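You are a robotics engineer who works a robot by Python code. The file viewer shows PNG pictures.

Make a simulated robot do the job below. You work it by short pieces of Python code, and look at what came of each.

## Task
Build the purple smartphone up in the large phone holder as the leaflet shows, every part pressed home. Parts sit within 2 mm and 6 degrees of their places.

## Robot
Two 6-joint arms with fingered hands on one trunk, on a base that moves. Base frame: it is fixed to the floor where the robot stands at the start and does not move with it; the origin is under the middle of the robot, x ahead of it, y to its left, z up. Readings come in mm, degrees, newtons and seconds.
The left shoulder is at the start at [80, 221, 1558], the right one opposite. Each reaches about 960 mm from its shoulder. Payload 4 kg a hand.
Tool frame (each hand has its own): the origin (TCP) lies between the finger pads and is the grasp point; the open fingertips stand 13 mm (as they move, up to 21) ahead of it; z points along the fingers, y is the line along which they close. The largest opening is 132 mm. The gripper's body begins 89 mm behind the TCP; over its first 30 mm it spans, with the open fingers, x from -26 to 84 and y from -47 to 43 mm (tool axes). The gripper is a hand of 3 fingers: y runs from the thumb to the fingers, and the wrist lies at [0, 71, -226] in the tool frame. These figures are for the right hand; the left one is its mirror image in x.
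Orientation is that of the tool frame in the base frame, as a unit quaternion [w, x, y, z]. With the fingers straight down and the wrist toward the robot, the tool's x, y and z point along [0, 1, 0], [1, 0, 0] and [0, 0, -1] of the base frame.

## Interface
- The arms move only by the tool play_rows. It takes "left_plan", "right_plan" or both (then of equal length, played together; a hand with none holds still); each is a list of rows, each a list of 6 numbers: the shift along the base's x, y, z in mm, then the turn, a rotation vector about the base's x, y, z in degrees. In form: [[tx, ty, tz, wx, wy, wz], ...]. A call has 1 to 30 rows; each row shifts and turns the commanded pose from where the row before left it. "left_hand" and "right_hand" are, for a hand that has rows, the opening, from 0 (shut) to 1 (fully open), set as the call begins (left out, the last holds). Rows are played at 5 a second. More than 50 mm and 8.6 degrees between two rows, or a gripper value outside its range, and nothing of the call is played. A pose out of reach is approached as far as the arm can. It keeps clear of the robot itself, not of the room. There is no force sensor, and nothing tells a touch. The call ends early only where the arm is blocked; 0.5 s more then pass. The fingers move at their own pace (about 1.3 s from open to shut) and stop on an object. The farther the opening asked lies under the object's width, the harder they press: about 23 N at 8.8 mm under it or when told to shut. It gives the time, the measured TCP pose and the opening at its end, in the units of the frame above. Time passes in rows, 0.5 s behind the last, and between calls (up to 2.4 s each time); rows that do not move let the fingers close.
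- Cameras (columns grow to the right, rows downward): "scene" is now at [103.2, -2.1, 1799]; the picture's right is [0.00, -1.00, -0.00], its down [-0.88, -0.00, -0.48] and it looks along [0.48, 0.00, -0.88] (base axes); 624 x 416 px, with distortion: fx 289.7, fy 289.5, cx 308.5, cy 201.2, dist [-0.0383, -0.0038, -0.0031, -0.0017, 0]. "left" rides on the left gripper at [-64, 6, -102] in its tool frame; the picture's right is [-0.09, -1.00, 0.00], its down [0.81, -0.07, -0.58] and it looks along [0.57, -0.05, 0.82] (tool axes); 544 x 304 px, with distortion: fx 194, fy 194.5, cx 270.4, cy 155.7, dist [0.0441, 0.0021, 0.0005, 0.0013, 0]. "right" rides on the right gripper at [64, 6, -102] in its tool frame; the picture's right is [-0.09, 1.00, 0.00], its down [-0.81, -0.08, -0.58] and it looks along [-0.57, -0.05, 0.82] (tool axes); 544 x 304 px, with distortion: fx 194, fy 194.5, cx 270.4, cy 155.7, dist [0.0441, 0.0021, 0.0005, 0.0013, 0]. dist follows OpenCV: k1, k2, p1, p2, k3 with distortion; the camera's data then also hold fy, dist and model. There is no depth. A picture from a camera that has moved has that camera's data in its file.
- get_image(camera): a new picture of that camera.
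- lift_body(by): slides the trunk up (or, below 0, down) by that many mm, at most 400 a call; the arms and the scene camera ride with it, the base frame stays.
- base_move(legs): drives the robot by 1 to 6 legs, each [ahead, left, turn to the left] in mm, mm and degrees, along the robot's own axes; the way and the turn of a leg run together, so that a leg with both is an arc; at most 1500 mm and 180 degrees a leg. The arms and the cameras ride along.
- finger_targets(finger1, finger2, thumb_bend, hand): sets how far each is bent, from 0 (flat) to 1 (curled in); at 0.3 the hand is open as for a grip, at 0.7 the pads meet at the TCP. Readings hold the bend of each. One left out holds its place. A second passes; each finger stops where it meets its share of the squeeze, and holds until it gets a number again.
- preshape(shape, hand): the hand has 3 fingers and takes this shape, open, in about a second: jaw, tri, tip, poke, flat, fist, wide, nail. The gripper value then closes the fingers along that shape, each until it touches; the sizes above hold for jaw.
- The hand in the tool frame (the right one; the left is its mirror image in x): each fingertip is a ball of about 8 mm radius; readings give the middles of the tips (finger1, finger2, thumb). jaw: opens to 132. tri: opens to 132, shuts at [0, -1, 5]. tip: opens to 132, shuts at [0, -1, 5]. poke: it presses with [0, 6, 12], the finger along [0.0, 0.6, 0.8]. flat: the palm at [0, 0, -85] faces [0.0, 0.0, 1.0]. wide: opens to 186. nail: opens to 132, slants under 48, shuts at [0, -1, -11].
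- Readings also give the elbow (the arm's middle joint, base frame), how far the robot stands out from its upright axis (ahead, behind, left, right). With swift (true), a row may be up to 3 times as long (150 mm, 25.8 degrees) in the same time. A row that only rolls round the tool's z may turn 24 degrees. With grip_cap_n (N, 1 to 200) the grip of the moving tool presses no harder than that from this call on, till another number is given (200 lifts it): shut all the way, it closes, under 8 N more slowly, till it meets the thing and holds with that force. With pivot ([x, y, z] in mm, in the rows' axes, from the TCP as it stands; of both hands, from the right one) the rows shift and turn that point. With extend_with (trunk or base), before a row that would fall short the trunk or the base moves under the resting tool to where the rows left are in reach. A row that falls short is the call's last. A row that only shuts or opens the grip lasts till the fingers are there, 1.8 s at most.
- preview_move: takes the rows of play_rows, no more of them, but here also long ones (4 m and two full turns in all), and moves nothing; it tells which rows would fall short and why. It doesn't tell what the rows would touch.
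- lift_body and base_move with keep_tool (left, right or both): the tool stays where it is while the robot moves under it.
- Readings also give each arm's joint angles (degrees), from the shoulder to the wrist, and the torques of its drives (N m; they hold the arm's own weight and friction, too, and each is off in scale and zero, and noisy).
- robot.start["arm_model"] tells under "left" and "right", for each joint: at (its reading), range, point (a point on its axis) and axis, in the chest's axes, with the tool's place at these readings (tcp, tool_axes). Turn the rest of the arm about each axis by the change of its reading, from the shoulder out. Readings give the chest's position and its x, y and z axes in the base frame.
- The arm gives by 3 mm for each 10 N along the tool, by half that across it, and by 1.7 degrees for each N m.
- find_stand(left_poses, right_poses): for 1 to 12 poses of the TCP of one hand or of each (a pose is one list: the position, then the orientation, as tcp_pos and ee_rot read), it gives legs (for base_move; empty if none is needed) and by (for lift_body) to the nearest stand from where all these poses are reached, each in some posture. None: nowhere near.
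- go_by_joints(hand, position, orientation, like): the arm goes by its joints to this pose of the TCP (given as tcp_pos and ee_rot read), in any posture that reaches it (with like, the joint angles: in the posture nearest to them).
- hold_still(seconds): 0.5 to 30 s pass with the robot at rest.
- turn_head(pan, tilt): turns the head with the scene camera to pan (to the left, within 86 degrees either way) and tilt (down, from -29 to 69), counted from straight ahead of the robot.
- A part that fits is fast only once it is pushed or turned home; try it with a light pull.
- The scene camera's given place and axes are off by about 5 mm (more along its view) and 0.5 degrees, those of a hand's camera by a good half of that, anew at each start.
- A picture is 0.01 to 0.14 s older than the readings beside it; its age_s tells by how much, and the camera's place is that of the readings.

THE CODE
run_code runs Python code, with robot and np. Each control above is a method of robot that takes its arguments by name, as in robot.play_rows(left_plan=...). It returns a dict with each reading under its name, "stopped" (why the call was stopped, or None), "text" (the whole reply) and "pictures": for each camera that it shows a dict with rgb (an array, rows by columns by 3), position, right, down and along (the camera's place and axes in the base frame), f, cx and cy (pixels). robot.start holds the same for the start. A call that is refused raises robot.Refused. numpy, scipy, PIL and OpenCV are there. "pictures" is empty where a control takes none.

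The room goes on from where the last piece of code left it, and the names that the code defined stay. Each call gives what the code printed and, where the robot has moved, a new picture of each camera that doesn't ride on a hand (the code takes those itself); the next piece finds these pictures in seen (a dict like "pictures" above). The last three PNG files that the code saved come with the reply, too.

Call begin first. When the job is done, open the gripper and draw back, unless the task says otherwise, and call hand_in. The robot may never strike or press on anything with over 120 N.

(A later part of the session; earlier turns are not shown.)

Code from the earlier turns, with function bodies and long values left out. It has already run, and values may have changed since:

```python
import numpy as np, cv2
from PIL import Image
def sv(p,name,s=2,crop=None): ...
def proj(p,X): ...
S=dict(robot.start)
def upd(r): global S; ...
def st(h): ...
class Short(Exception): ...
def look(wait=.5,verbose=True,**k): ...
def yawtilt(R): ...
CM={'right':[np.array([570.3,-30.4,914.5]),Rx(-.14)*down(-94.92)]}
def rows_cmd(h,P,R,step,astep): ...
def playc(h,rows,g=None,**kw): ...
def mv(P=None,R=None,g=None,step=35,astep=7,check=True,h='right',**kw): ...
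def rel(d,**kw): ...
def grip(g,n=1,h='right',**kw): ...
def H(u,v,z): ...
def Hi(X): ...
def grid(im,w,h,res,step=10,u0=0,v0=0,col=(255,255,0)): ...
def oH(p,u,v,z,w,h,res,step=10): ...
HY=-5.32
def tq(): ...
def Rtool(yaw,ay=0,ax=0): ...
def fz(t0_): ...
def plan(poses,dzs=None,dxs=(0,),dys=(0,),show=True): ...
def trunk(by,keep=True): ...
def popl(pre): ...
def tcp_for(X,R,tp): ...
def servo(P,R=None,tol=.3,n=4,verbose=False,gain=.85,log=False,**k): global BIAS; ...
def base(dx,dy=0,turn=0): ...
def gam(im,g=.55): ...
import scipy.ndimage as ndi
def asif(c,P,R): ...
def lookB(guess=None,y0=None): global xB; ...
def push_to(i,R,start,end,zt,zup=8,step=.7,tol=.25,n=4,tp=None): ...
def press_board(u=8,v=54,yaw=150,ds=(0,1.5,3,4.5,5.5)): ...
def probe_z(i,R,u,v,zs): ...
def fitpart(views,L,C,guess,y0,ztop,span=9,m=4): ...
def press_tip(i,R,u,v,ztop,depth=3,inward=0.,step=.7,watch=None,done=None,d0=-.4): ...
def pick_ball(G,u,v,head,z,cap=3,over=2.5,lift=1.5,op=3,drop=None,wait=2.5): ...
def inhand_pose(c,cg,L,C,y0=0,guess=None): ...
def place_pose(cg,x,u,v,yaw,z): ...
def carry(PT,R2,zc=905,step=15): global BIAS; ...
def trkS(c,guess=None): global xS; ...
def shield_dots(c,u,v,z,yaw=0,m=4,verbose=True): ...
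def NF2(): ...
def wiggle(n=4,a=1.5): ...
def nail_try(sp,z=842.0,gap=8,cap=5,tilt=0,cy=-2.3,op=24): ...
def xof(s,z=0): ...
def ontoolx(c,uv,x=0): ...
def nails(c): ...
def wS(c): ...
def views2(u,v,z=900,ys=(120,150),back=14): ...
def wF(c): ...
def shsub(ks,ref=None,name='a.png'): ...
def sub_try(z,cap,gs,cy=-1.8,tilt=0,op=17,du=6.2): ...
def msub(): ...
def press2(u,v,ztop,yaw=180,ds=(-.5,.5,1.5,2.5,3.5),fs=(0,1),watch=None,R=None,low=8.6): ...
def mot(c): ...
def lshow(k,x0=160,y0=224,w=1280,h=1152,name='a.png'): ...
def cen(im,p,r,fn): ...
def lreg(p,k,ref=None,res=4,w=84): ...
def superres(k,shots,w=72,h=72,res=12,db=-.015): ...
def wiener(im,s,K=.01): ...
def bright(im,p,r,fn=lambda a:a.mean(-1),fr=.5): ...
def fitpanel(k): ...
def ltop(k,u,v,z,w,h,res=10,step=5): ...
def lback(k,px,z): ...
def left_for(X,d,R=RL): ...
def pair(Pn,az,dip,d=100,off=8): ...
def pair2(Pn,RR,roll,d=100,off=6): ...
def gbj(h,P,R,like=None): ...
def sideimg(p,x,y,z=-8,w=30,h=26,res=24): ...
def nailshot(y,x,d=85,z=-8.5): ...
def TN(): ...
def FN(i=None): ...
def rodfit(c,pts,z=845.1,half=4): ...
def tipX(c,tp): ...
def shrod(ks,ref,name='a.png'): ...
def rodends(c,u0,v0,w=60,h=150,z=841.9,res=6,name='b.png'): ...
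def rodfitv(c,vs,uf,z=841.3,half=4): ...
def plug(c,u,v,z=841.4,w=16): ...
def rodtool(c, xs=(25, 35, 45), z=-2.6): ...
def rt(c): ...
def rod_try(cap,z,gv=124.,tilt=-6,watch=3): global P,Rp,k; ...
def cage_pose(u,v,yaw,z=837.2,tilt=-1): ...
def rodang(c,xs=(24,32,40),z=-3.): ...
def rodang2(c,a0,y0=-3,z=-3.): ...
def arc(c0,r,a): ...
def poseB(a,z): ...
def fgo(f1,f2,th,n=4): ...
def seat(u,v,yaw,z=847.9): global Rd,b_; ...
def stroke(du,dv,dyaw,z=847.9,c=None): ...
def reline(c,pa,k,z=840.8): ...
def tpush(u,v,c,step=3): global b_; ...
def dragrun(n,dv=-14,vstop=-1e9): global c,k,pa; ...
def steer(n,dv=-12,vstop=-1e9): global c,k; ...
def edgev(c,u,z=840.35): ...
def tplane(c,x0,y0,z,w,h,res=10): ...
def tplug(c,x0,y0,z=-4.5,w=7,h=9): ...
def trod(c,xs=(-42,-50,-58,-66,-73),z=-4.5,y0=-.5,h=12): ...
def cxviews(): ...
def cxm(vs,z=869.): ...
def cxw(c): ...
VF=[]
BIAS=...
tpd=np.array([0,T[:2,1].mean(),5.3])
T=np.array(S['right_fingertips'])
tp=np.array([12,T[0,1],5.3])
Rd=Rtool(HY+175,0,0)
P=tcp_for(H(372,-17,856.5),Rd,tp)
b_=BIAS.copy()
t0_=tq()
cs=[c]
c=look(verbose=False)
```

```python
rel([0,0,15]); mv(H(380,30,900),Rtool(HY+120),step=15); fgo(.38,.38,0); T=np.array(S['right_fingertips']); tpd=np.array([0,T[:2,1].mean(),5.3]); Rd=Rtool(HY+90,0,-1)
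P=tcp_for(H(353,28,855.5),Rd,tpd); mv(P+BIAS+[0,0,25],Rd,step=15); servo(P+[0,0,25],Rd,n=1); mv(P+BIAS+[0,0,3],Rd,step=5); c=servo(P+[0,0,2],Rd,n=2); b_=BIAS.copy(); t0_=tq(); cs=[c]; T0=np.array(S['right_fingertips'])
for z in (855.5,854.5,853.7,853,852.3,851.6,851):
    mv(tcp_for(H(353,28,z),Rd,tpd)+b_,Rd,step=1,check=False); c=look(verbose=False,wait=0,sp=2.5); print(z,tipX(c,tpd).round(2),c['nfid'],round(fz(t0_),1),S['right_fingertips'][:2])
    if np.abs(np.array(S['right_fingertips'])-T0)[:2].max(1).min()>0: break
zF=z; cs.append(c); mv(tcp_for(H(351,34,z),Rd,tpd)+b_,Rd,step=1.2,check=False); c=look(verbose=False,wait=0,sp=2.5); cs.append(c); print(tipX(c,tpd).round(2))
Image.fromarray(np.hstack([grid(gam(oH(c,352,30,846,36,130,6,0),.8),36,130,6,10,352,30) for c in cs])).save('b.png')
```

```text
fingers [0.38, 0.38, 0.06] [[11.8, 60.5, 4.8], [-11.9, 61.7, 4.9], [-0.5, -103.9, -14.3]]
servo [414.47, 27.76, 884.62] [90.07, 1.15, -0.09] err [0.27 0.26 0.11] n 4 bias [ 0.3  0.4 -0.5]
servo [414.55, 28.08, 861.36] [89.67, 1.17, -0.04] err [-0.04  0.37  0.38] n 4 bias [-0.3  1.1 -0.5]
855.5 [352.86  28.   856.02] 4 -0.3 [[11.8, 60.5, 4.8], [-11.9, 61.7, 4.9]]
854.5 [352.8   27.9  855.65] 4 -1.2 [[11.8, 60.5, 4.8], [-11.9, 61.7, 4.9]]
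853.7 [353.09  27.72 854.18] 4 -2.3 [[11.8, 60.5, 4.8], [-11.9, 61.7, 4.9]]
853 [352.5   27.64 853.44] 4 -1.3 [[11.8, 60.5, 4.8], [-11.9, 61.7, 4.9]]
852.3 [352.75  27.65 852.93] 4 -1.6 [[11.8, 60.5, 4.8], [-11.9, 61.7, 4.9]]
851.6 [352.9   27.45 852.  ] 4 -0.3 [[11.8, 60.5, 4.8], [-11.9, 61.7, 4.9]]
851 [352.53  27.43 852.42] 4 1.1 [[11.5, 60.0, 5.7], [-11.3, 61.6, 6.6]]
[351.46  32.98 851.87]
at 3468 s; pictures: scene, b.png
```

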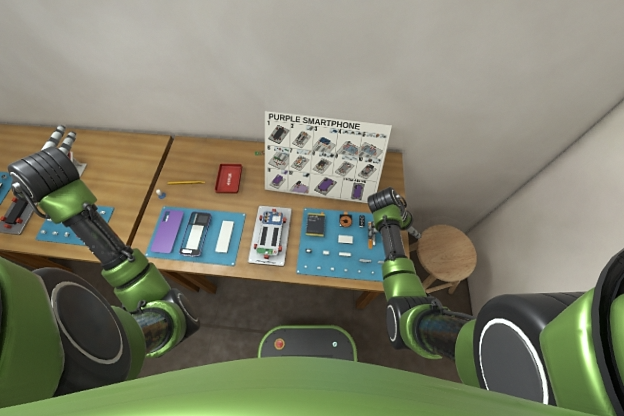

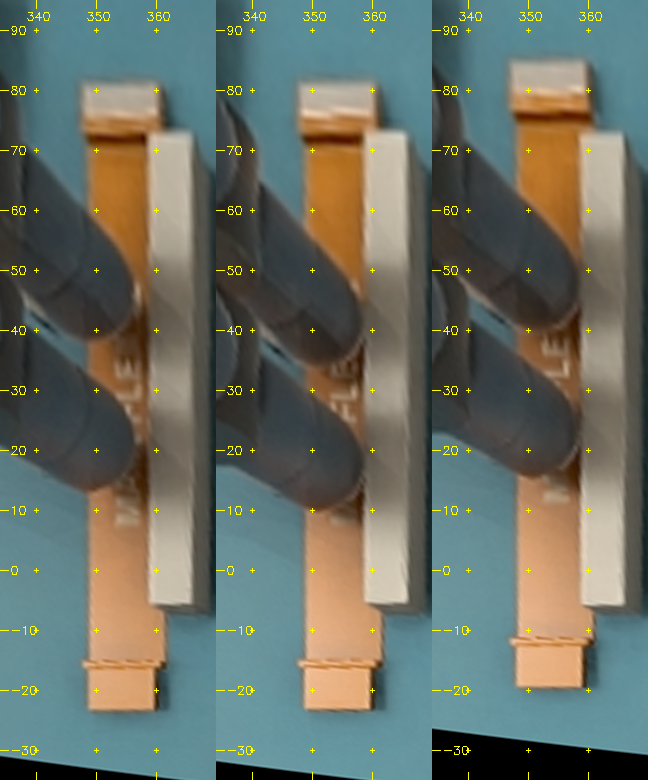

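```python
def fxends(c,z=844.8,u0=354.,v0=30.,h=150):
    im=oH(c,u0,v0,z,8,h,8,0).astype(float).mean(1); o=im[:,0]-im[:,2]; vs=v0+h/2-(np.arange(len(o))+.5)/8; m=o>15
    return round(vs[m].min(),2)
rel([0,0,6],step=2,check=False); mv(tcp_for(H(352.5,10,857),Rd,tpd)+b_,Rd,step=6); mv(tcp_for(H(352.5,10,850.8),Rd,tpd)+b_,Rd,step=1.5,check=False); c=look(verbose=False,wait=0,sp=2.5); cs=[c]; print(fxends(c,z=846.8))
for v in (25,42,60,74):
    mv(tcp_for(H(352.3,v,850.8),Rd,tpd)+b_,Rd,step=2.5); c=look(verbose=False,wait=0,sp=2.5); cs.append(c); print(tipX(c,tpd).round(2),c['nfid'],S['right_fingertips'][:2],fxends(c,z=846.8,v0=v+20))
Image.fromarray(np.hstack([grid(gam(oH(c,352,70,846.8,36,190,5,0),.8),36,190,5,10,352,70) for c in cs])).save('b.png')
```

```text
-19.44
[352.81  24.53 851.87] 4 [[11.9, 61.3, 4.5], [-11.5, 60.6, 5.4]] -7.81
[353.34  40.64 851.69] 4 [[11.9, 61.3, 4.5], [-12.4, 61.2, 5.4]] 5.56
[352.85  58.34 850.84] 4 [[12.1, 65.0, 2.6], [-11.6, 62.4, 5.6]] 116.44
[352.33  73.06 851.96] 3 [[12.5, 60.5, 4.9], [-12.2, 60.6, 5.3]] 117.31
at 3480 s; pictures: scene, b.png
```

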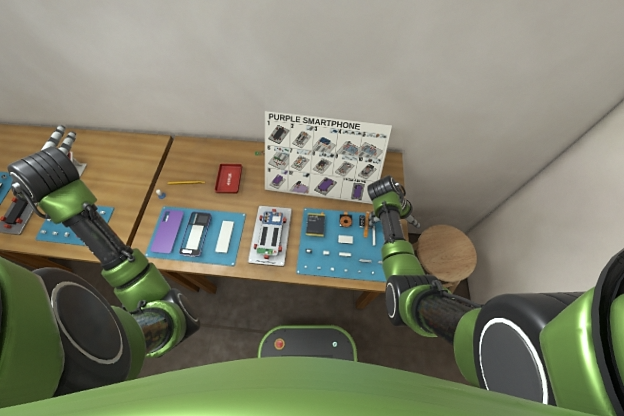

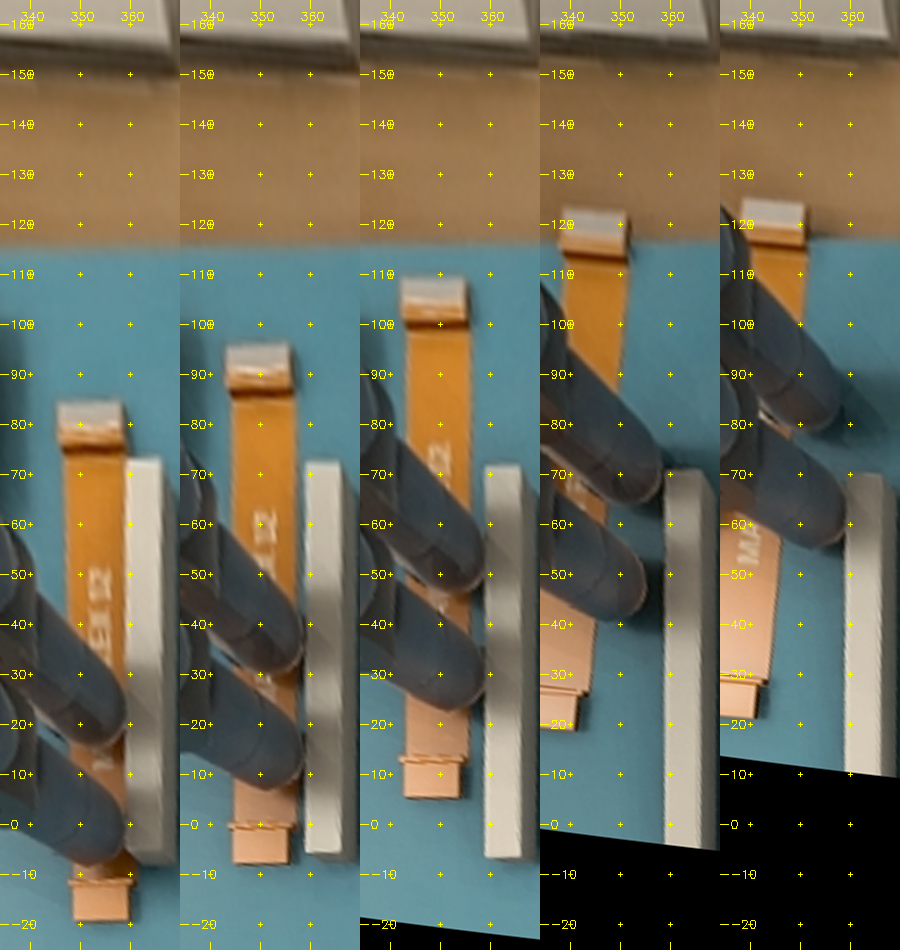

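```python
rel([0,0,30],step=5,check=False); fgo(.52,.52,0); T=np.array(S['right_fingertips']); tpd=np.array([0,T[:2,1].mean()+4.5,5.3])
mv(H(372,60,890)+BIAS,Rtool(HY+86),step=12); c=look(); VF2=[c]; mv(H(372,125,892)+BIAS,Rtool(HY+90),step=12); c2=look(); st('right')
def fxline(c,vs,uf,z=844.7,half=11):
    out=[]
    for v in vs:
        s=np.arange(-half,half,1/10); X=np.array([H(uf(v+b)+a,v+b,z) for a in s for b in np.linspace(-1.5,1.5,4)]); uv=proj(c,X).astype(np.float32)
        g=cv2.remap(c['rgb'].astype(np.float32),uv[:,:1],uv[:,1:],cv2.INTER_CUBIC).reshape(len(s),4,3).mean(1); d=ndi.gaussian_filter1d(g[:,0]-.5*g[:,2],4,order=1); i,j=d.argmax(),d.argmin()
        if 10.5<s[j]-s[i]<13.5: out.append((v,uf(v)+(s[i]+s[j])/2,s[j]-s[i]))
    out=np.array(out); k=np.polyfit(out[:,0],out[:,1],1); m=np.abs(out[:,1]-np.polyval(k,out[:,0]))<.4
    if m.sum()>2: k=np.polyfit(out[m,0],out[m,1],1)
    return k,int(m.sum()),out[:,2].mean().round(2)
print(fxline(c,np.arange(32,112,5),lambda v:337+.085*(v-22)))
Image.fromarray(np.hstack([grid(gam(oH(q,340,95,844.7,60,160,6,0),.8),60,160,6,10,340,95) for q in (c,c2)])).save('b.png'); sv(c2,'a.png',2)
```

```text
fingers [0.52, 0.52, 0.07] [[12.0, 37.8, 6.1], [-11.7, 38.0, 5.2], [-0.5, -103.9, -14.3]]
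loc {'rTR': 0.08, 'coil': 0.13, 'ris3': 0.31, 'ris4': 0.35} {'matRR': (8, -0.08), 'matRT': (6, 0.02)} d [-1.    0.25  0.1   0.03 -0.01  0.04] sig [0.15 0.17 0.18 0.1  0.13 0.07]
loc {'rTR': 0.05, 'lens1': 0.08, 'lens2': 0.14} {'matRR': (4, 0.0), 'matRT': (10, 0.06)} d [-1.04  0.06  0.07  0.04 -0.02  0.01] sig [0.15 0.14 0.18 0.14 0.14 0.06]
right t 3486.8 [ 708.1 -417.8  891.3] rv [ 0.1 -0.1 84.7] gap 128.7 J [-4.3, 20.8, 0.0, 59.3, -39.2, -88.3, -76.2] chestz 1553.6
(array([  0.09407353, 334.47751471]), 16, np.float64(12.99))
at 3487 s; pictures: scene, b.png, a.png
```

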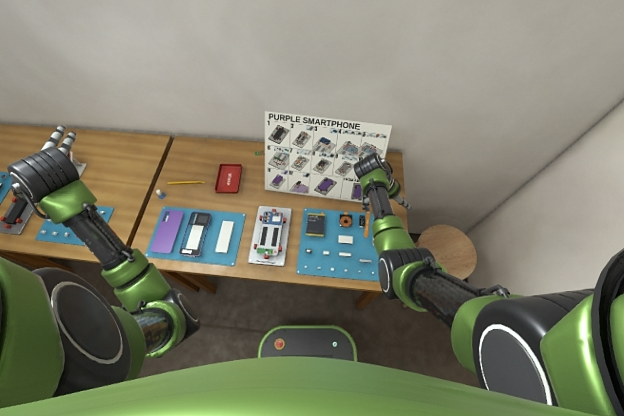

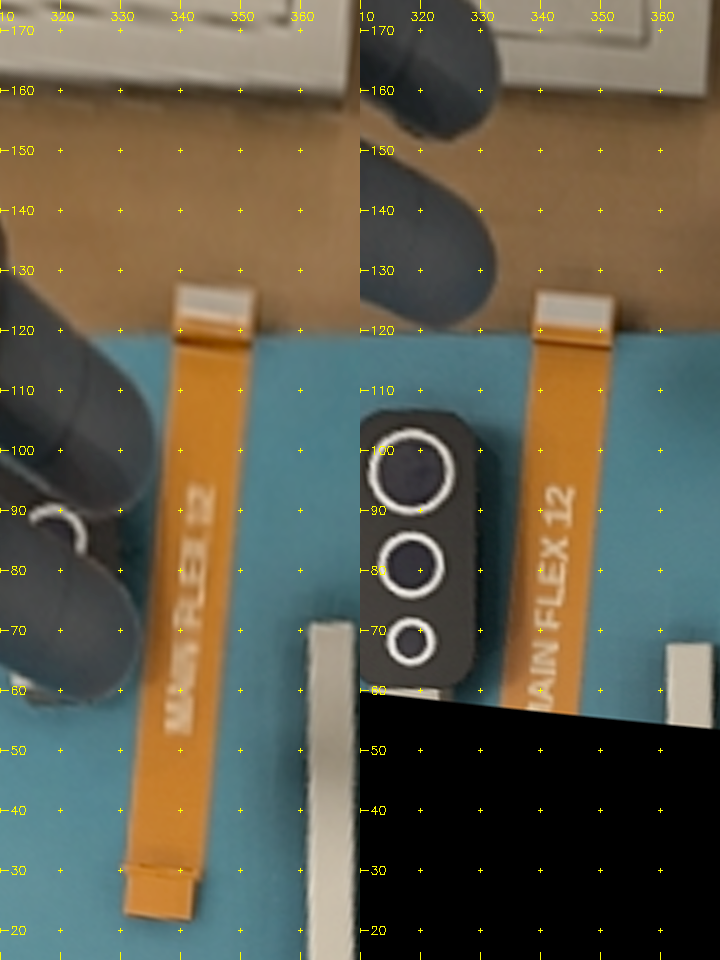

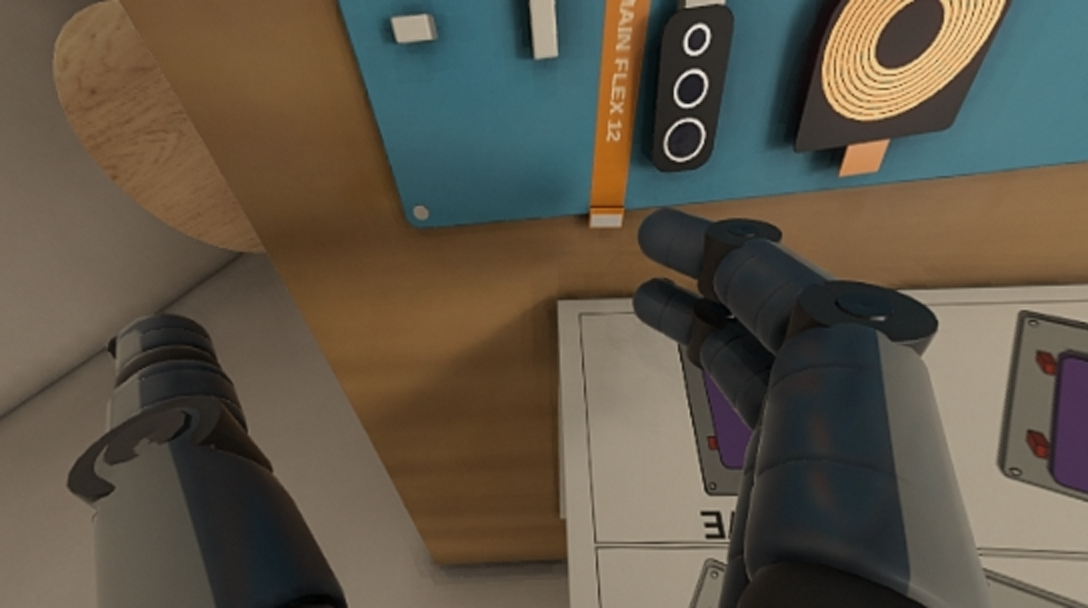

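```python
kf,_,_=fxline(c,np.arange(32,112,5),lambda v:337+.085*(v-22)); Rd=Rtool(HY+84.6,0,-1)
def fxstep(c,kf,v0,z=846.6):
    # v of the near tip along the centre line
    vs=np.arange(v0-9,v0+9,.1); X=np.array([H(np.polyval(kf,v)+b,v,z) for v in vs for b in (-3,0,3)]); uv=proj(c,X).astype(np.float32)
    g=cv2.remap(c['rgb'].astype(np.float32),uv[:,:1],uv[:,1:],cv2.INTER_CUBIC).reshape(len(vs),3,3).mean(1); d=ndi.gaussian_filter1d(g[:,0]-.5*g[:,2],4,order=1); return round(vs[d.argmax()],2)
vn=fxstep(c,kf,22); print(vn)
P=tcp_for(H(np.polyval(kf,48),48,853.5),Rd,tpd); mv(P+BIAS+[0,0,22],Rd,step=15); servo(P+[0,0,22],Rd,n=1); mv(P+BIAS+[0,0,3],Rd,step=5); c=servo(P+[0,0,2],Rd,n=2); b_=BIAS.copy(); T0=np.array(S['right_fingertips'])
for z in (853.6,852.9,852.3,851.7):
    mv(tcp_for(H(np.polyval(kf,48),48,z),Rd,tpd)+b_,Rd,step=1,check=False); c=look(verbose=False,wait=0,sp=2.5); print(z,tipX(c,tpd).round(2),c['nfid'],S['right_fingertips'][:2])
    if np.abs(np.array(S['right_fingertips'])-T0)[:2].max(1).min()>0: break
zF=z; cs=[c]; vf=48
for i in range(5):
    d=min(12,56.7-vn)
    if d<.8: break
    vf+=d; mv(tcp_for(H(np.polyval(kf,vf),vf,zF),Rd,tpd)+b_,Rd,step=2); c=look(verbose=False,wait=0,sp=2.5); cs.append(c); v1=fxstep(c,kf,vn+d*.6); print(tipX(c,tpd).round(2),S['right_fingertips'][:2],v1)
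    ok=v1-vn>.4*d; vn=v1
    if not ok: break
Image.fromarray(np.hstack([grid(gam(oH(c,343,95,845.5,40,160,5,0),.8),40,160,5,10,343,95) for c in cs])).save('b.png')
```

```text
21.8
servo [381.06, 43.8, 880.08] [84.63, 0.96, -0.14] err [ 0.18 -0.25 -0.02] n 4 bias [ 0.7  1.2 -0.2]
servo [381.22, 44.09, 860.06] [84.63, 0.93, -0.14] err [-0.09 -0.06 -0.  ] n 4 bias [ 1.2  0.8 -0.1]
853.6 [339.26  48.   853.94] 4 [[12.0, 37.8, 6.1], [-11.7, 38.0, 5.2]]
852.9 [338.9   48.05 853.49] 4 [[12.2, 38.2, 4.8], [-11.7, 38.0, 5.2]]
852.3 [339.45  48.02 852.95] 4 [[12.2, 37.4, 5.2], [-11.7, 38.0, 5.2]]
851.7 [339.37  48.1  853.74] 4 [[12.3, 38.2, 4.3], [-11.5, 37.6, 6.2]]
[338.92  59.74 854.7 ] [[11.7, 36.2, 7.1], [-12.6, 36.5, 6.9]] 31.1
[341.22  71.92 853.23] [[12.2, 37.4, 5.0], [-11.6, 39.3, 5.1]] 41.6
[342.05  84.39 852.88] [[11.6, 37.6, 6.9], [-12.1, 39.0, 6.3]] 52.5
[342.9   88.7  853.24] [[12.1, 35.1, 5.7], [-11.4, 39.2, 5.0]] 55.62
[342.88  89.55 852.75] [[12.5, 42.1, 4.6], [-12.7, 38.3, 5.6]] 55.97
at 3504 s; pictures: scene, b.png
```

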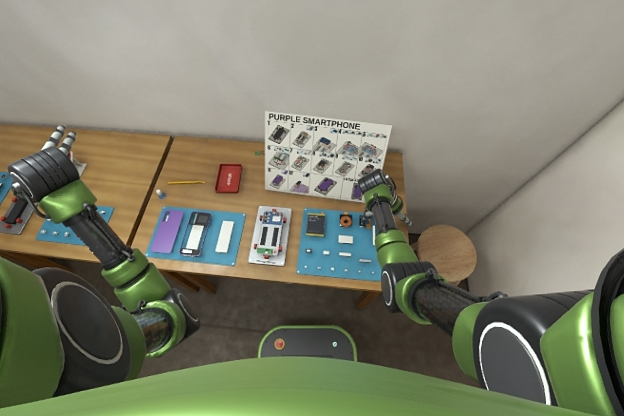

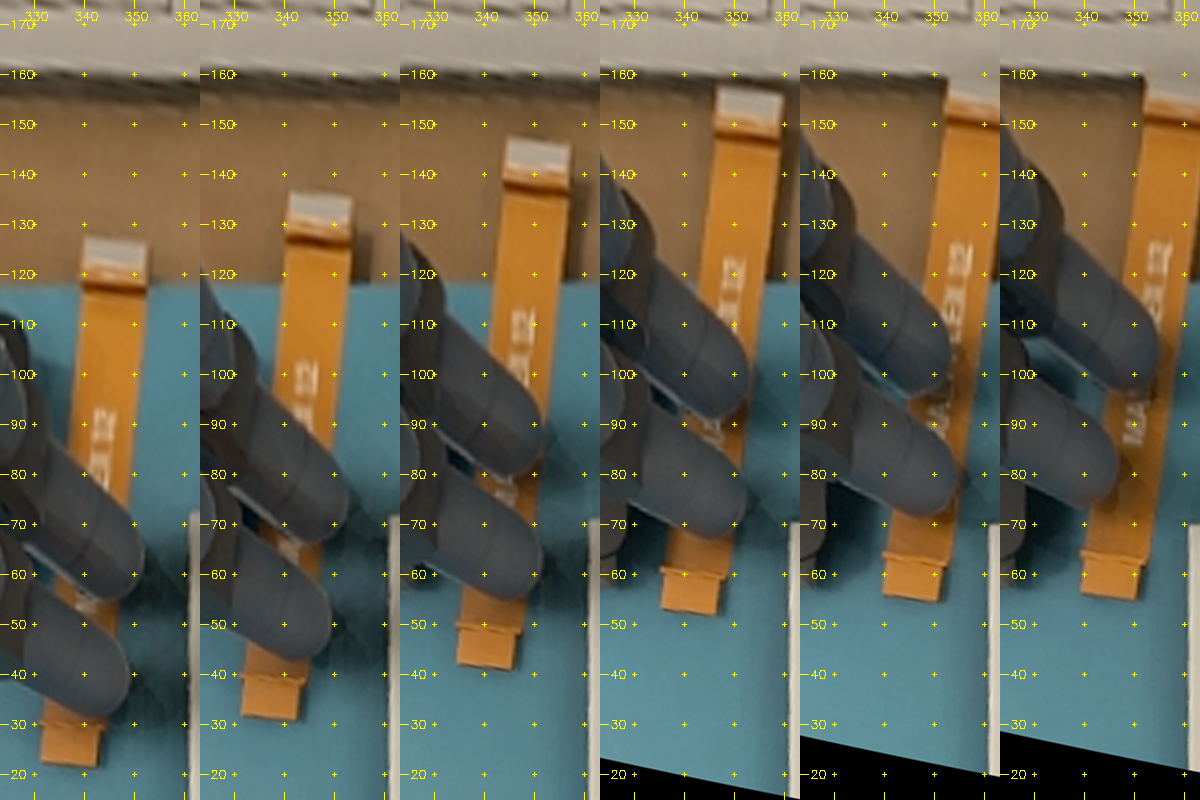

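```python
rel([0,0,4],step=1.5,check=False); rel([0,0,30],step=6); mv(H(385,100,892)+BIAS,Rtool(HY+84),step=12); c=look(verbose=False)
kf,n,w=fxline(c,np.arange(68,148,4),lambda v:345.5+.14*(v-56)); print(kf,n,w,np.degrees(np.arctan(kf[0])),fxstep(c,kf,56))
Image.fromarray(grid(gam(oH(c,350,110,844.7,60,130,8,0),.8),60,130,8,10,350,110)).save('b.png'); sv(c,'a.png',2)
Rg=Rtool(HY+82,0,4)
poses=[(H(357,137,841),Rg),(H(357,137,890),Rg),(H(0,13,895),Rtool(HY+90,0,4)),(H(0,13,866),Rtool(HY+90,0,4))]
for dy in (60,120,180,240): plan(poses,dys=(dy,),dzs=(20,0,-30,-60))
```

```text
[  0.13243421 338.31447368] 20 13.24 7.544021318717997 55.4
[(np.float64(2.6), -30, 0, 60, [[37.0, -84.0, -65.0], [54.0, -93.0, -74.0], [40.0, -108.0, -44.0], [25.0, -99.0, -39.0]]), (np.float64(1.7), -60, 0, 60, [[49.0, -90.0, -71.0], [62.0, -97.0, -78.0], [50.0, -114.0, -48.0], [41.0, -108.0, -45.0]]), (-59.8, 0, 0, 60, [[14.0, -73.0, -55.0], [45.0, -88.0, -69.0], [24.0, -99.0, -39.0], [14.0, -90.0, -35.0]])]
[(np.float64(6.6), -30, 0, 120, [[36.0, -79.0, -69.0], [53.0, -88.0, -78.0], [56.0, -111.0, -52.0], [47.0, -105.0, -49.0]]), (-51.7, -60, 0, 120, [[48.0, -85.0, -75.0], [61.0, -92.0, -82.0], [63.0, -115.0, -56.0], [56.0, -111.0, -52.0]]), (-53.6, 0, 0, 120, [[14.0, -69.0, -59.0], [44.0, -83.0, -73.0], [47.0, -105.0, -48.0], [35.0, -98.0, -44.0]])]
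[(np.float64(7.0), -30, 0, 180, [[29.0, -73.0, -71.0], [50.0, -83.0, -81.0], [66.0, -110.0, -59.0], [59.0, -106.0, -56.0]]), (np.float64(0.7), -60, 0, 180, [[44.0, -79.0, -78.0], [58.0, -87.0, -86.0], [72.0, -115.0, -63.0], [66.0, -110.0, -59.0]]), (-58.9, 0, 0, 180, [[14.0, -64.0, -63.0], [39.0, -77.0, -76.0], [58.0, -105.0, -56.0], [50.0, -100.0, -52.0]])]
[(np.float64(4.5), -60, 0, 240, [[35.0, -73.0, -80.0], [52.0, -81.0, -89.0], [79.0, -112.0, -69.0], [73.0, -108.0, -66.0]]), (-53.3, -30, 0, 240, [[14.0, -64.0, -69.0], [43.0, -77.0, -84.0], [73.0, -108.0, -66.0], [66.0, -104.0, -62.0]]), (-67.9, 0, 0, 240, [[14.0, -59.0, -66.0], [29.0, -70.0, -77.0], [66.0, -104.0, -62.0], [59.0, -99.0, -59.0]])]
at 3508 s; pictures: scene, b.png, a.png
```

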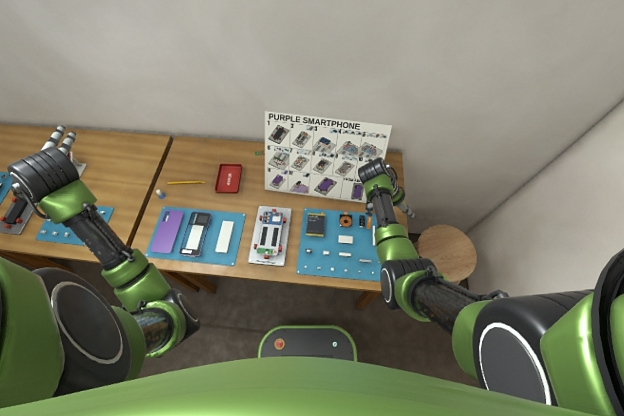

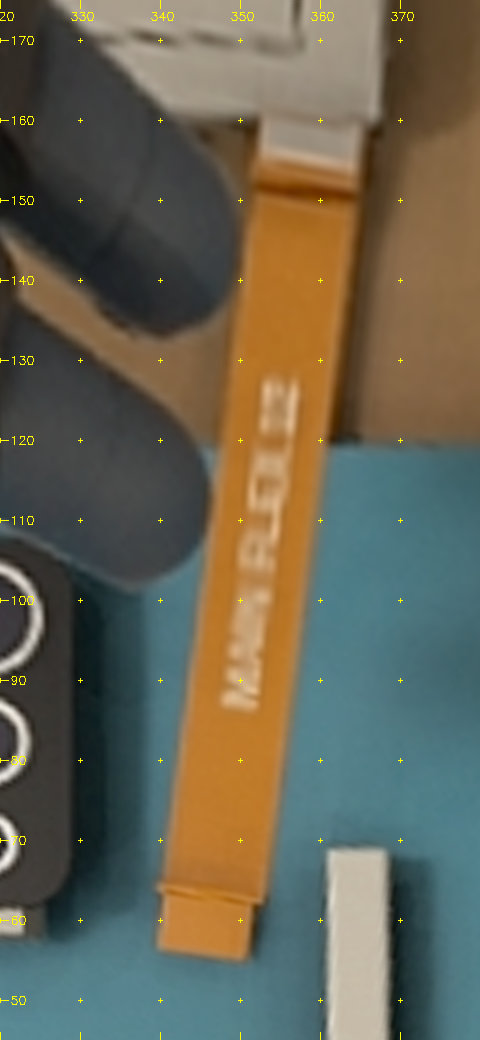

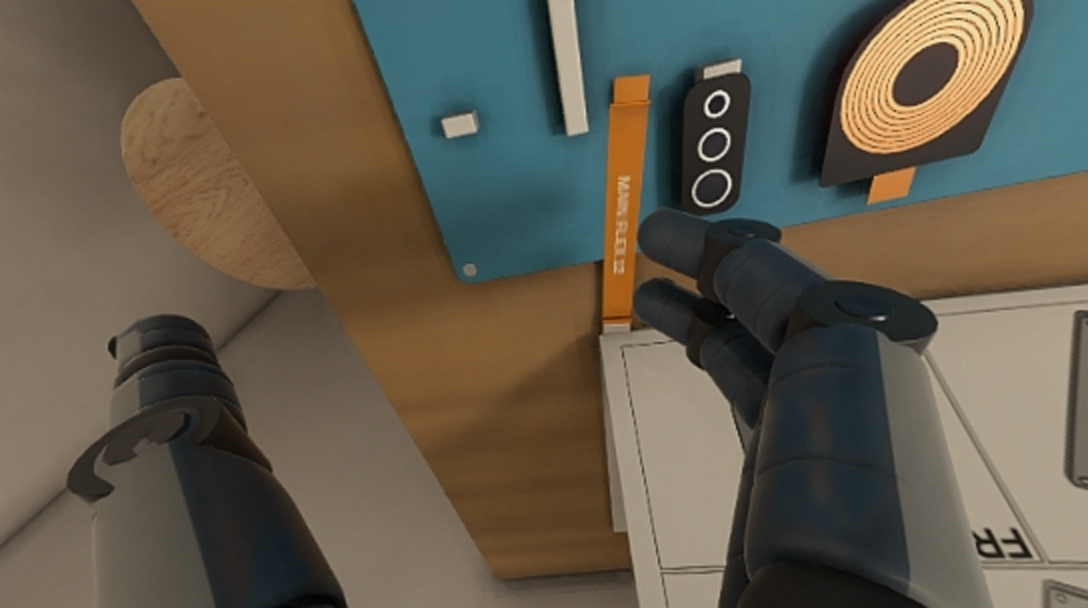

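```python
mv(H(400,60,915),Rtool(HY+100),step=15); grip(80/132,4); upd(robot.preshape(shape='nail',hand='right')); grip(20/132,6,grip_cap_n=200)
base(0,160); trunk(-28)
R2=Rtool(HY+90,0,0); PT=H(0.2,14.4,866.3)
mv(H(60,20,895),R2,step=25); mv(PT+[0,0,22],R2,step=15); c=look(verbose=False,sp=3); BIAS=c['cmd']-c['Pc']; mv(PT+BIAS+[0,0,8],R2,step=4); c0=servo(PT+[0,0,8],R2,n=3,tol=.2); st('right')
bT=CM['right'][0]-c0['Pc']; RT=CM['right'][1]*c0['Rcor'].inv()*R2; print(bT,yawtilt(RT)-[HY,0,0],S['right_fingertips'])
mv(PT+bT+[0,0,25],step=8); c1=look(verbose=False)
Image.fromarray(np.hstack([grid(gam(oH(c1,0,32,868.5,50,30,16,0),.8),50,30,16,5,0,32)])).save('b.png'); sv(c0,'a.png',2)
```

```text
base [ 135.4 -164.7    0.1] -> [131.9, -10.4, 0.1]
trunk 1553.4 -> 1526.9 read-cmd [-0.1  0.  -0.5]
servo [0.18, 15.0, 874.32] [89.86, -0.45, 0.28] err [-0.6   0.04 -0.02] n 14 bias [ 0.2 -0.5  0.4]
right t 3528.2 [633.9 -38.  875.9] rv [-0.1  0.6 84.5] gap 19.5 J [-31.4, 20.3, 0.0, 61.1, -32.5, -105.9, -55.2] chestz 1526.4
[-0.00223397 -0.52503312  0.43330051] [90.12044356  0.33434947 -0.2253396 ] [[12.1, 18.5, -10.9], [-12.4, 17.7, -10.1], [0.2, -19.2, -12.1]]
at 3530 s; pictures: scene, b.png, a.png
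```

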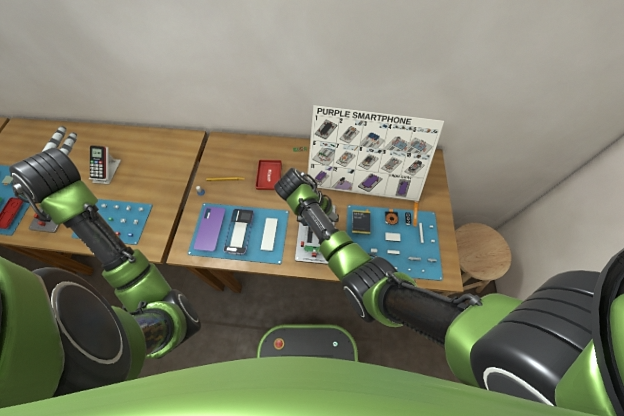

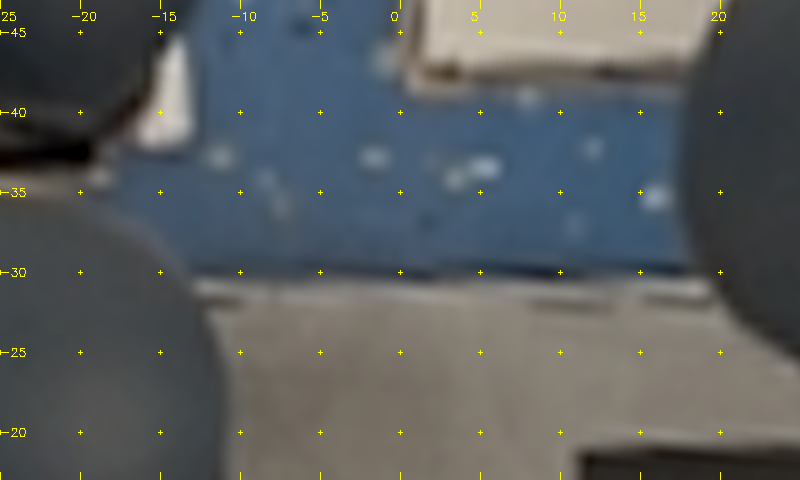

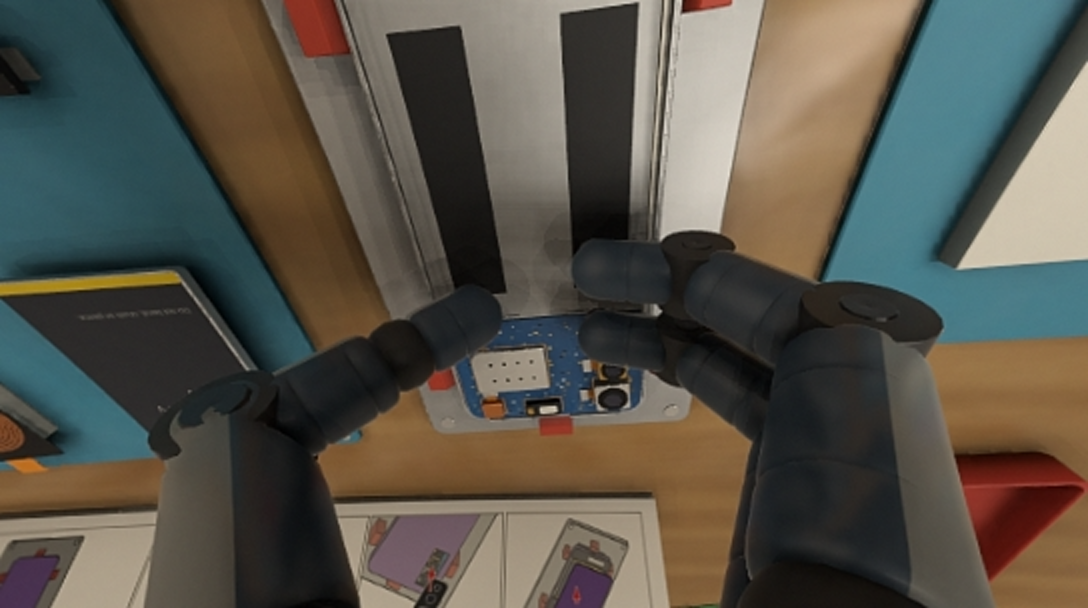

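```python
Rg=Rtool(HY+82.46,0,4); GV=135.4
mv(H(200,40,900),step=25); mv(H(350,110,890),Rg,step=20); c=look(verbose=False,sp=3); BIAS=c['cmd']-c['Pc']; print(c['nfid'],BIAS)
k1=fxline(c,np.arange(68,110,3),lambda v:np.polyval(kf,v)); print(k1,fxstep(c,kf,55.4))
Pg=tcp_for(H(np.polyval(kf,GV),GV,844.6),Rg,[0,-1.8,-3.8]); print(Hi(Pg)); 
mv(Pg+BIAS+[0,0,25],Rg,step=8); servo(Pg+[0,0,25],Rg,n=1); t0_=tq(); mv(Pg+BIAS+[0,0,8],Rg,step=4); cu=servo(Pg+[0,0,8],Rg,n=2); print(round(fz(t0_),1)); st('right')
mv(Pg+BIAS+[0,0,2],Rg,step=2,check=False); servo(Pg+[0,0,2],Rg,n=1); mv(Pg+BIAS,Rg,step=1.5,check=False); ca=servo(Pg,Rg,n=2,tol=.25); print(round(fz(t0_),1),S['right_fingertips'],Hi(ca['tcp']).round(1))
print(fxline(ca,np.arange(90,124,3),lambda v:np.polyval(kf,v)))
sv(ca,'a.png',2); Image.fromarray(gam(cv2.resize(ca['rgb'][90:210,200:340],None,fx=7,fy=7,interpolation=cv2.INTER_CUBIC),.7)).save('b.png')
```

```text
5 [ 0.39111126 -0.42190395  0.36929009]
(array([  0.13239758, 338.28553596]), 14, np.float64(13.21)) 55.4
[354.72875893 135.60083498 840.68369496]
servo [354.29, 135.52, 865.69] [82.47, -3.88, 0.94] err [ 0.04 -0.45 -0.01] n 3 bias [ 0.4 -1.1  0.3]
servo [354.42, 135.47, 848.31] [82.47, -3.87, 0.92] err [ 0.1  -0.32  0.37] n 3 bias [ 0.  -0.9  1.3]
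-0.5
right t 3542.0 [ 722.5 -401.9  848.7] rv [-2.5  3.4 77.1] gap 19.5 J [9.9, 30.2, 0.0, 40.5, -45.1, -78.2, -74.1] chestz 1524.1
servo [354.78, 135.27, 842.56] [82.51, -3.85, 0.9] err [0.33 0.02 0.13] n 3 bias [ 0.7 -0.7  0.8]
servo [354.35, 135.71, 840.78] [82.5, -3.87, 0.92] err [-0.14 -0.37 -0.09] n 3 bias [-0.2 -0.6  0.6]
1.2 [[12.1, 18.5, -10.9], [-12.4, 17.7, -10.1], [0.2, -19.2, -12.1]] [354.  136.1 840.3]
(array([  0.13354144, 338.21738744]), 12, np.float64(13.17))
at 3548 s; pictures: scene, a.png, b.png
```

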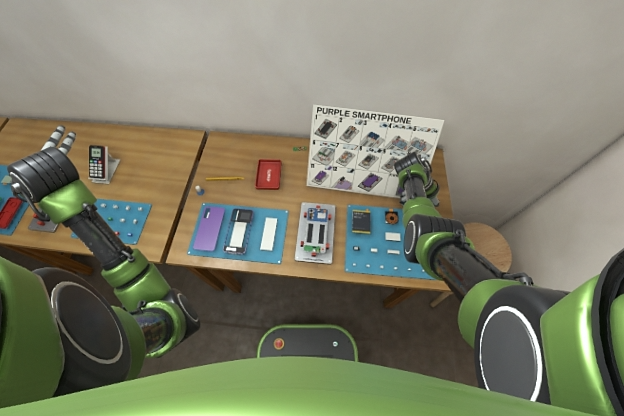

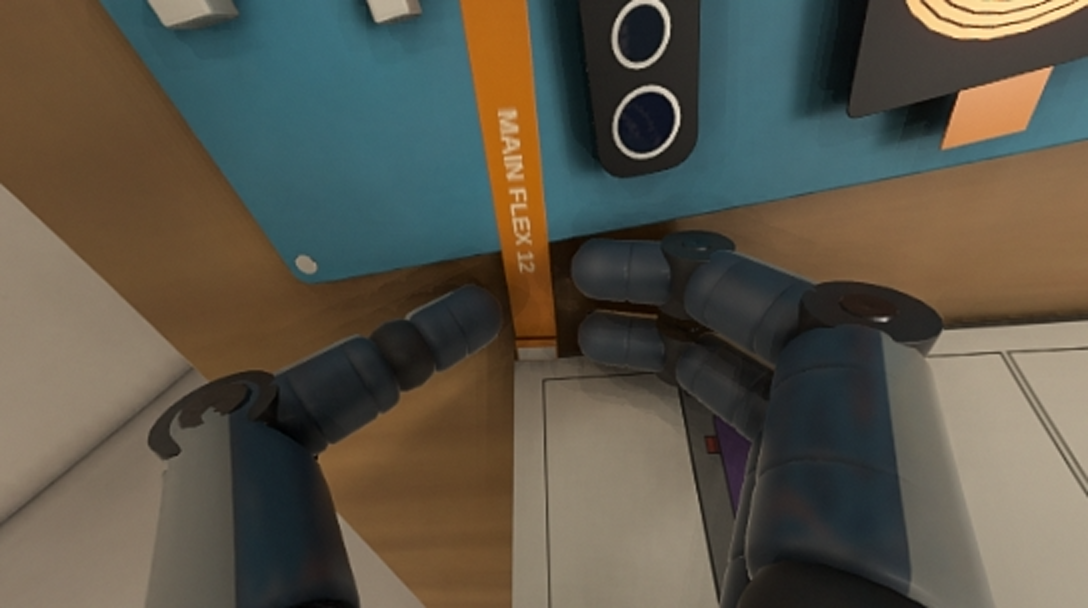

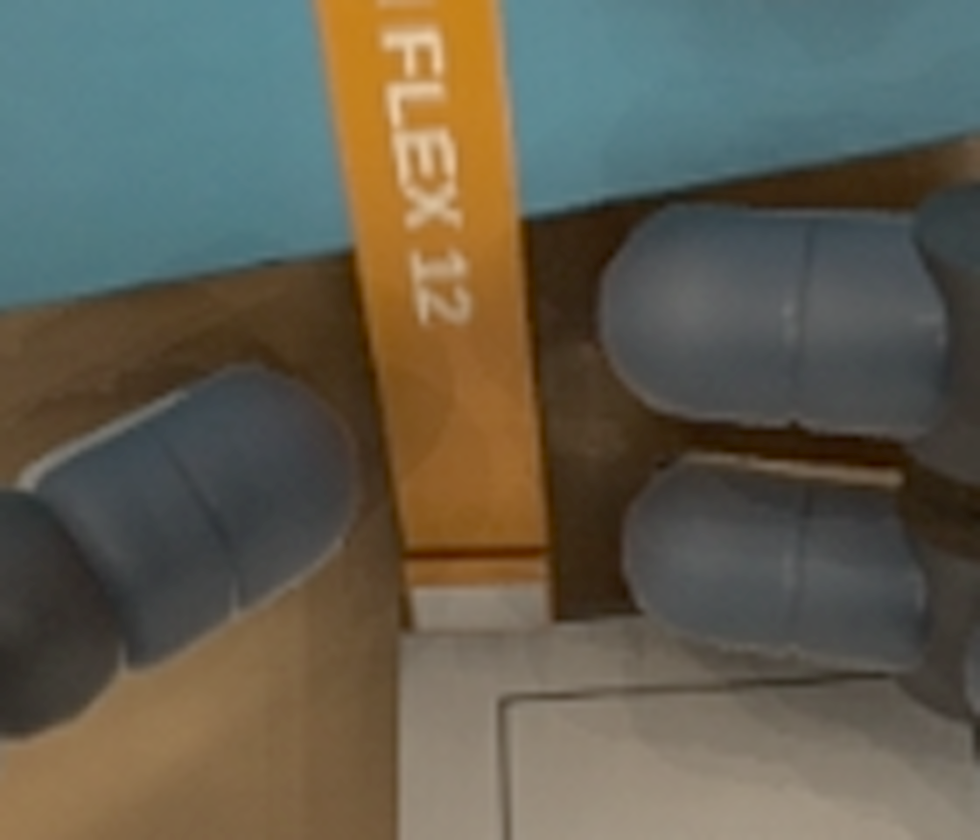

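```python
def fxhand(c,z=-3.8):
    # centre line of the flex in the tool frame and the shift of its print against the reference picture
    out=[]
    for x in (-6,6,20,30,40,50):
        im,_,ys=tplane(c,x,-1.8,z,3,24); g=im.astype(float).mean(0); d=ndi.gaussian_filter1d(g[:,0]-.5*g[:,2],4,order=1); i,j=d.argmax(),d.argmin()
        if 11.5<ys[j]-ys[i]<15: out.append((x,(ys[i]+ys[j])/2,ys[j]-ys[i]))
    if len(out)<3: return None
    out=np.array(out); k=np.polyfit(out[:,0],out[:,1],1)
    im,xs,ys=tplane(c,24,np.polyval(k,24),z,54,9); g=im[...,2].astype(np.float32); g=g-cv2.GaussianBlur(g,(0,0),12)
    global FXT
    if FXT is None: FXT=g[70:-70,10:-10].copy()
    r=cv2.matchTemplate(g,FXT,cv2.TM_CCOEFF_NORMED); i,j=np.unravel_index(r.argmax(),r.shape)
    return round(float(np.degrees(np.arctan(k[0]))),2),round(float(k[1]),2),out[:,2].round(1).tolist(),round((i-70)/10,1),round(float(r.max()),2)
FXT=None; print('open',fxhand(ca))
grip(0,3,grip_cap_n=2); upd(robot.hold_still(seconds=2.5)); cb=look(verbose=False,wait=0); t_=S['time']; print('shut',S['right_fingertips'],S['right_finger_gap'],fxhand(cb),Hi(cb['Pc']).round(2))
rel([0,0,2],step=1,check=False); k1=look(verbose=False,wait=0); print(fxhand(k1))
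rel([0,0,6],step=2,check=False); k2=look(verbose=False,wait=0); print('lift',S['right_fingertips'],fxhand(k2),Hi(k2['Pc']).round(2))
Image.fromarray(np.hstack([gam(cv2.resize(c['rgb'][0:200,220:310],None,fx=4,fy=4,interpolation=cv2.INTER_CUBIC),.8) for c in (ca,cb,k1,k2)])).save('b.png')
```

```text
open (0.09, -2.23, [13.0, 13.0, 13.0, 12.8, 13.0, 12.9], np.float64(0.0), 1.0)
shut [[12.2, 8.4, -10.7], [-12.3, 7.9, -10.2], [0.1, -10.3, -12.3]] 0.4 (1.98, -2.65, [13.0, 12.9, 12.9, 12.9], np.float64(-0.3), 0.84) [354.35 135.77 840.8 ]
(1.92, -2.63, [13.0, 13.0, 12.9, 13.0], np.float64(-0.3), 0.84)
lift [[12.2, 8.4, -10.7], [-12.3, 7.9, -10.2], [0.1, -10.3, -12.3]] (1.86, -2.6, [13.0, 13.1, 13.0, 13.0], np.float64(-0.3), 0.84) [354.35 136.05 848.51]
at 3553 s; pictures: scene, b.png
```

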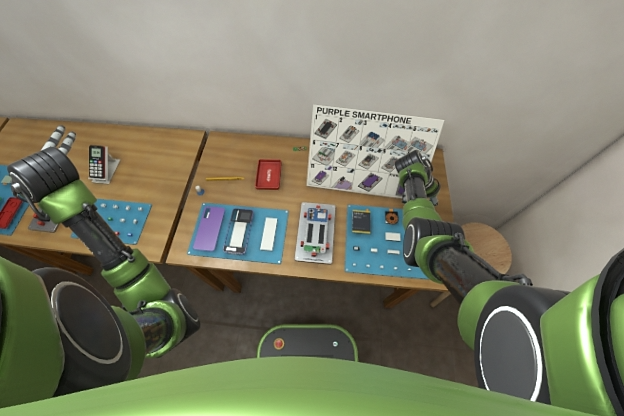

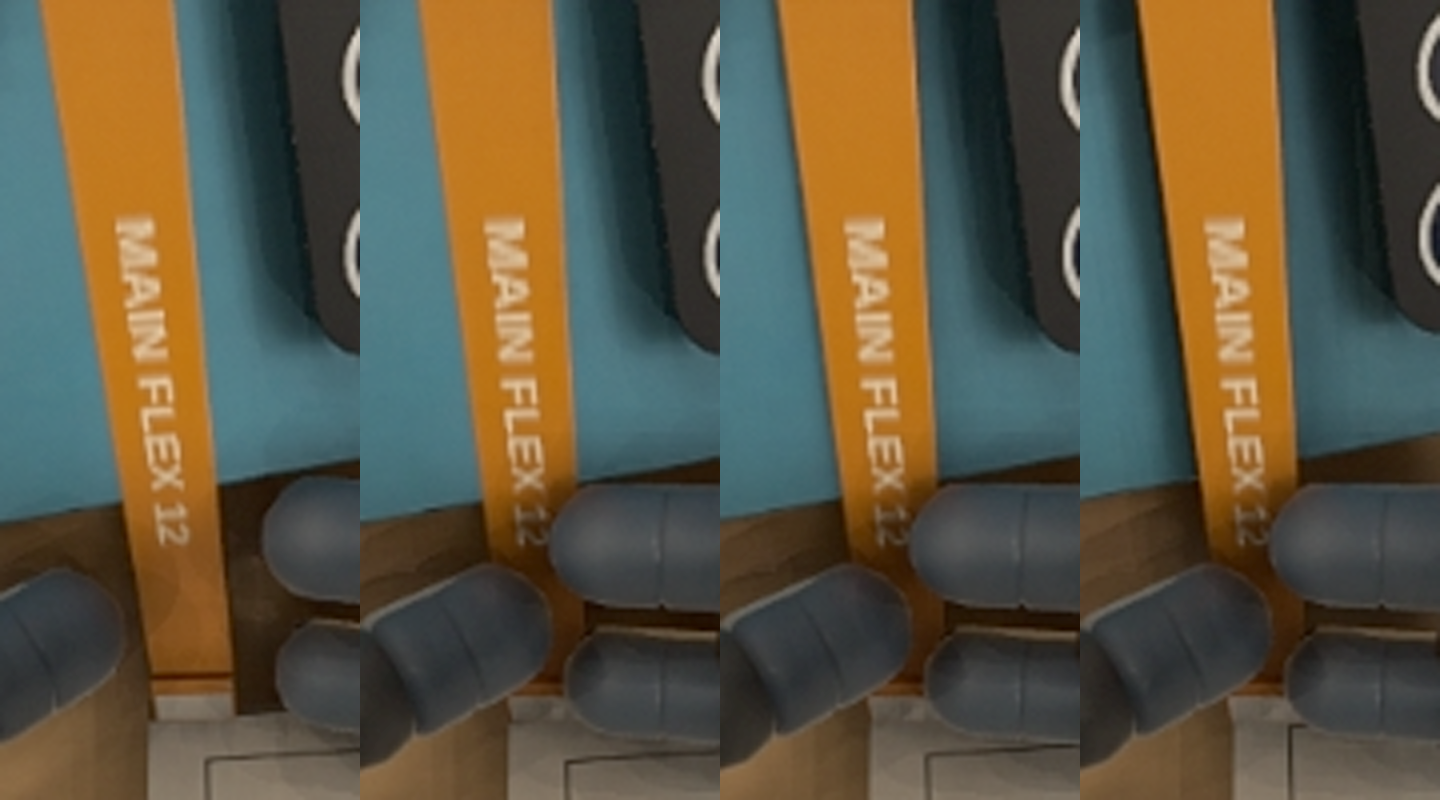

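```python
xt=ca['Rcor'].inv().apply(H(np.polyval(kf,55.4),55.4,846.6)-ca['Pc'])[0]-.3; print(xt); SAVE=popl('subC')
aH=1.88; R3=Rtool(HY+90+aH,0,.5); PT=tcp_for(H(.2,-66.25,0),R3,[xt,-2.6+np.tan(np.radians(aH))*xt,-3.8]); PT[2]=866.3
playc('right',rows_cmd('right',CM['right'][0]+H(0,-6,36)-H(0,0,0),None,9,7)); mv(H(200,50,890),Rtool(HY+87,0,2),step=22,check=False)
mv(np.r_[PT[:2],884]+bT,RT*Rtool(HY+90).inv()*R3,step=22,check=False); k4=look(verbose=False,wait=0); f=fxhand(k4); print(f,Hi(k4['Pc']).round(2),Hi(PT).round(2),round(S['time']-t_,1)); cs=[k4]
if f is not None and abs(f[0]-aH)<1 and abs(f[3]+.3)<.8:
    mv(PT+bT+[0,0,4],step=4,check=False); k5=servo(PT+[0,0,4],R3,n=2,tol=.25); print(fxhand(k5)); cs.append(k5)
    e=PT-k5['Pc']; mv(CM['right'][0]+[e[0]*.7,e[1]*.7,max(e[2],-4.3)],step=1.5,check=False); k6=servo(PT,R3,n=1,tol=.3); f=fxhand(k6); cs.append(k6); print(f,round(S['time']-t_,1))
    print(fxline(k6,np.arange(-40,-4,3),lambda v:.2,z=870.1))
Image.fromarray(np.hstack([grid(gam(oH(c,0,-10,870.1,50,110,8,0),.9),50,110,8,5,0,-10) for c in cs])).save('b.png'); sv(cs[-1],'a.png',2)
```

```text
80.4617610314634
None [ -2.24  13.43 883.41] [ -2.37  14.17 866.3 ] 7.9
at 3560 s; pictures: scene, b.png, a.png
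```

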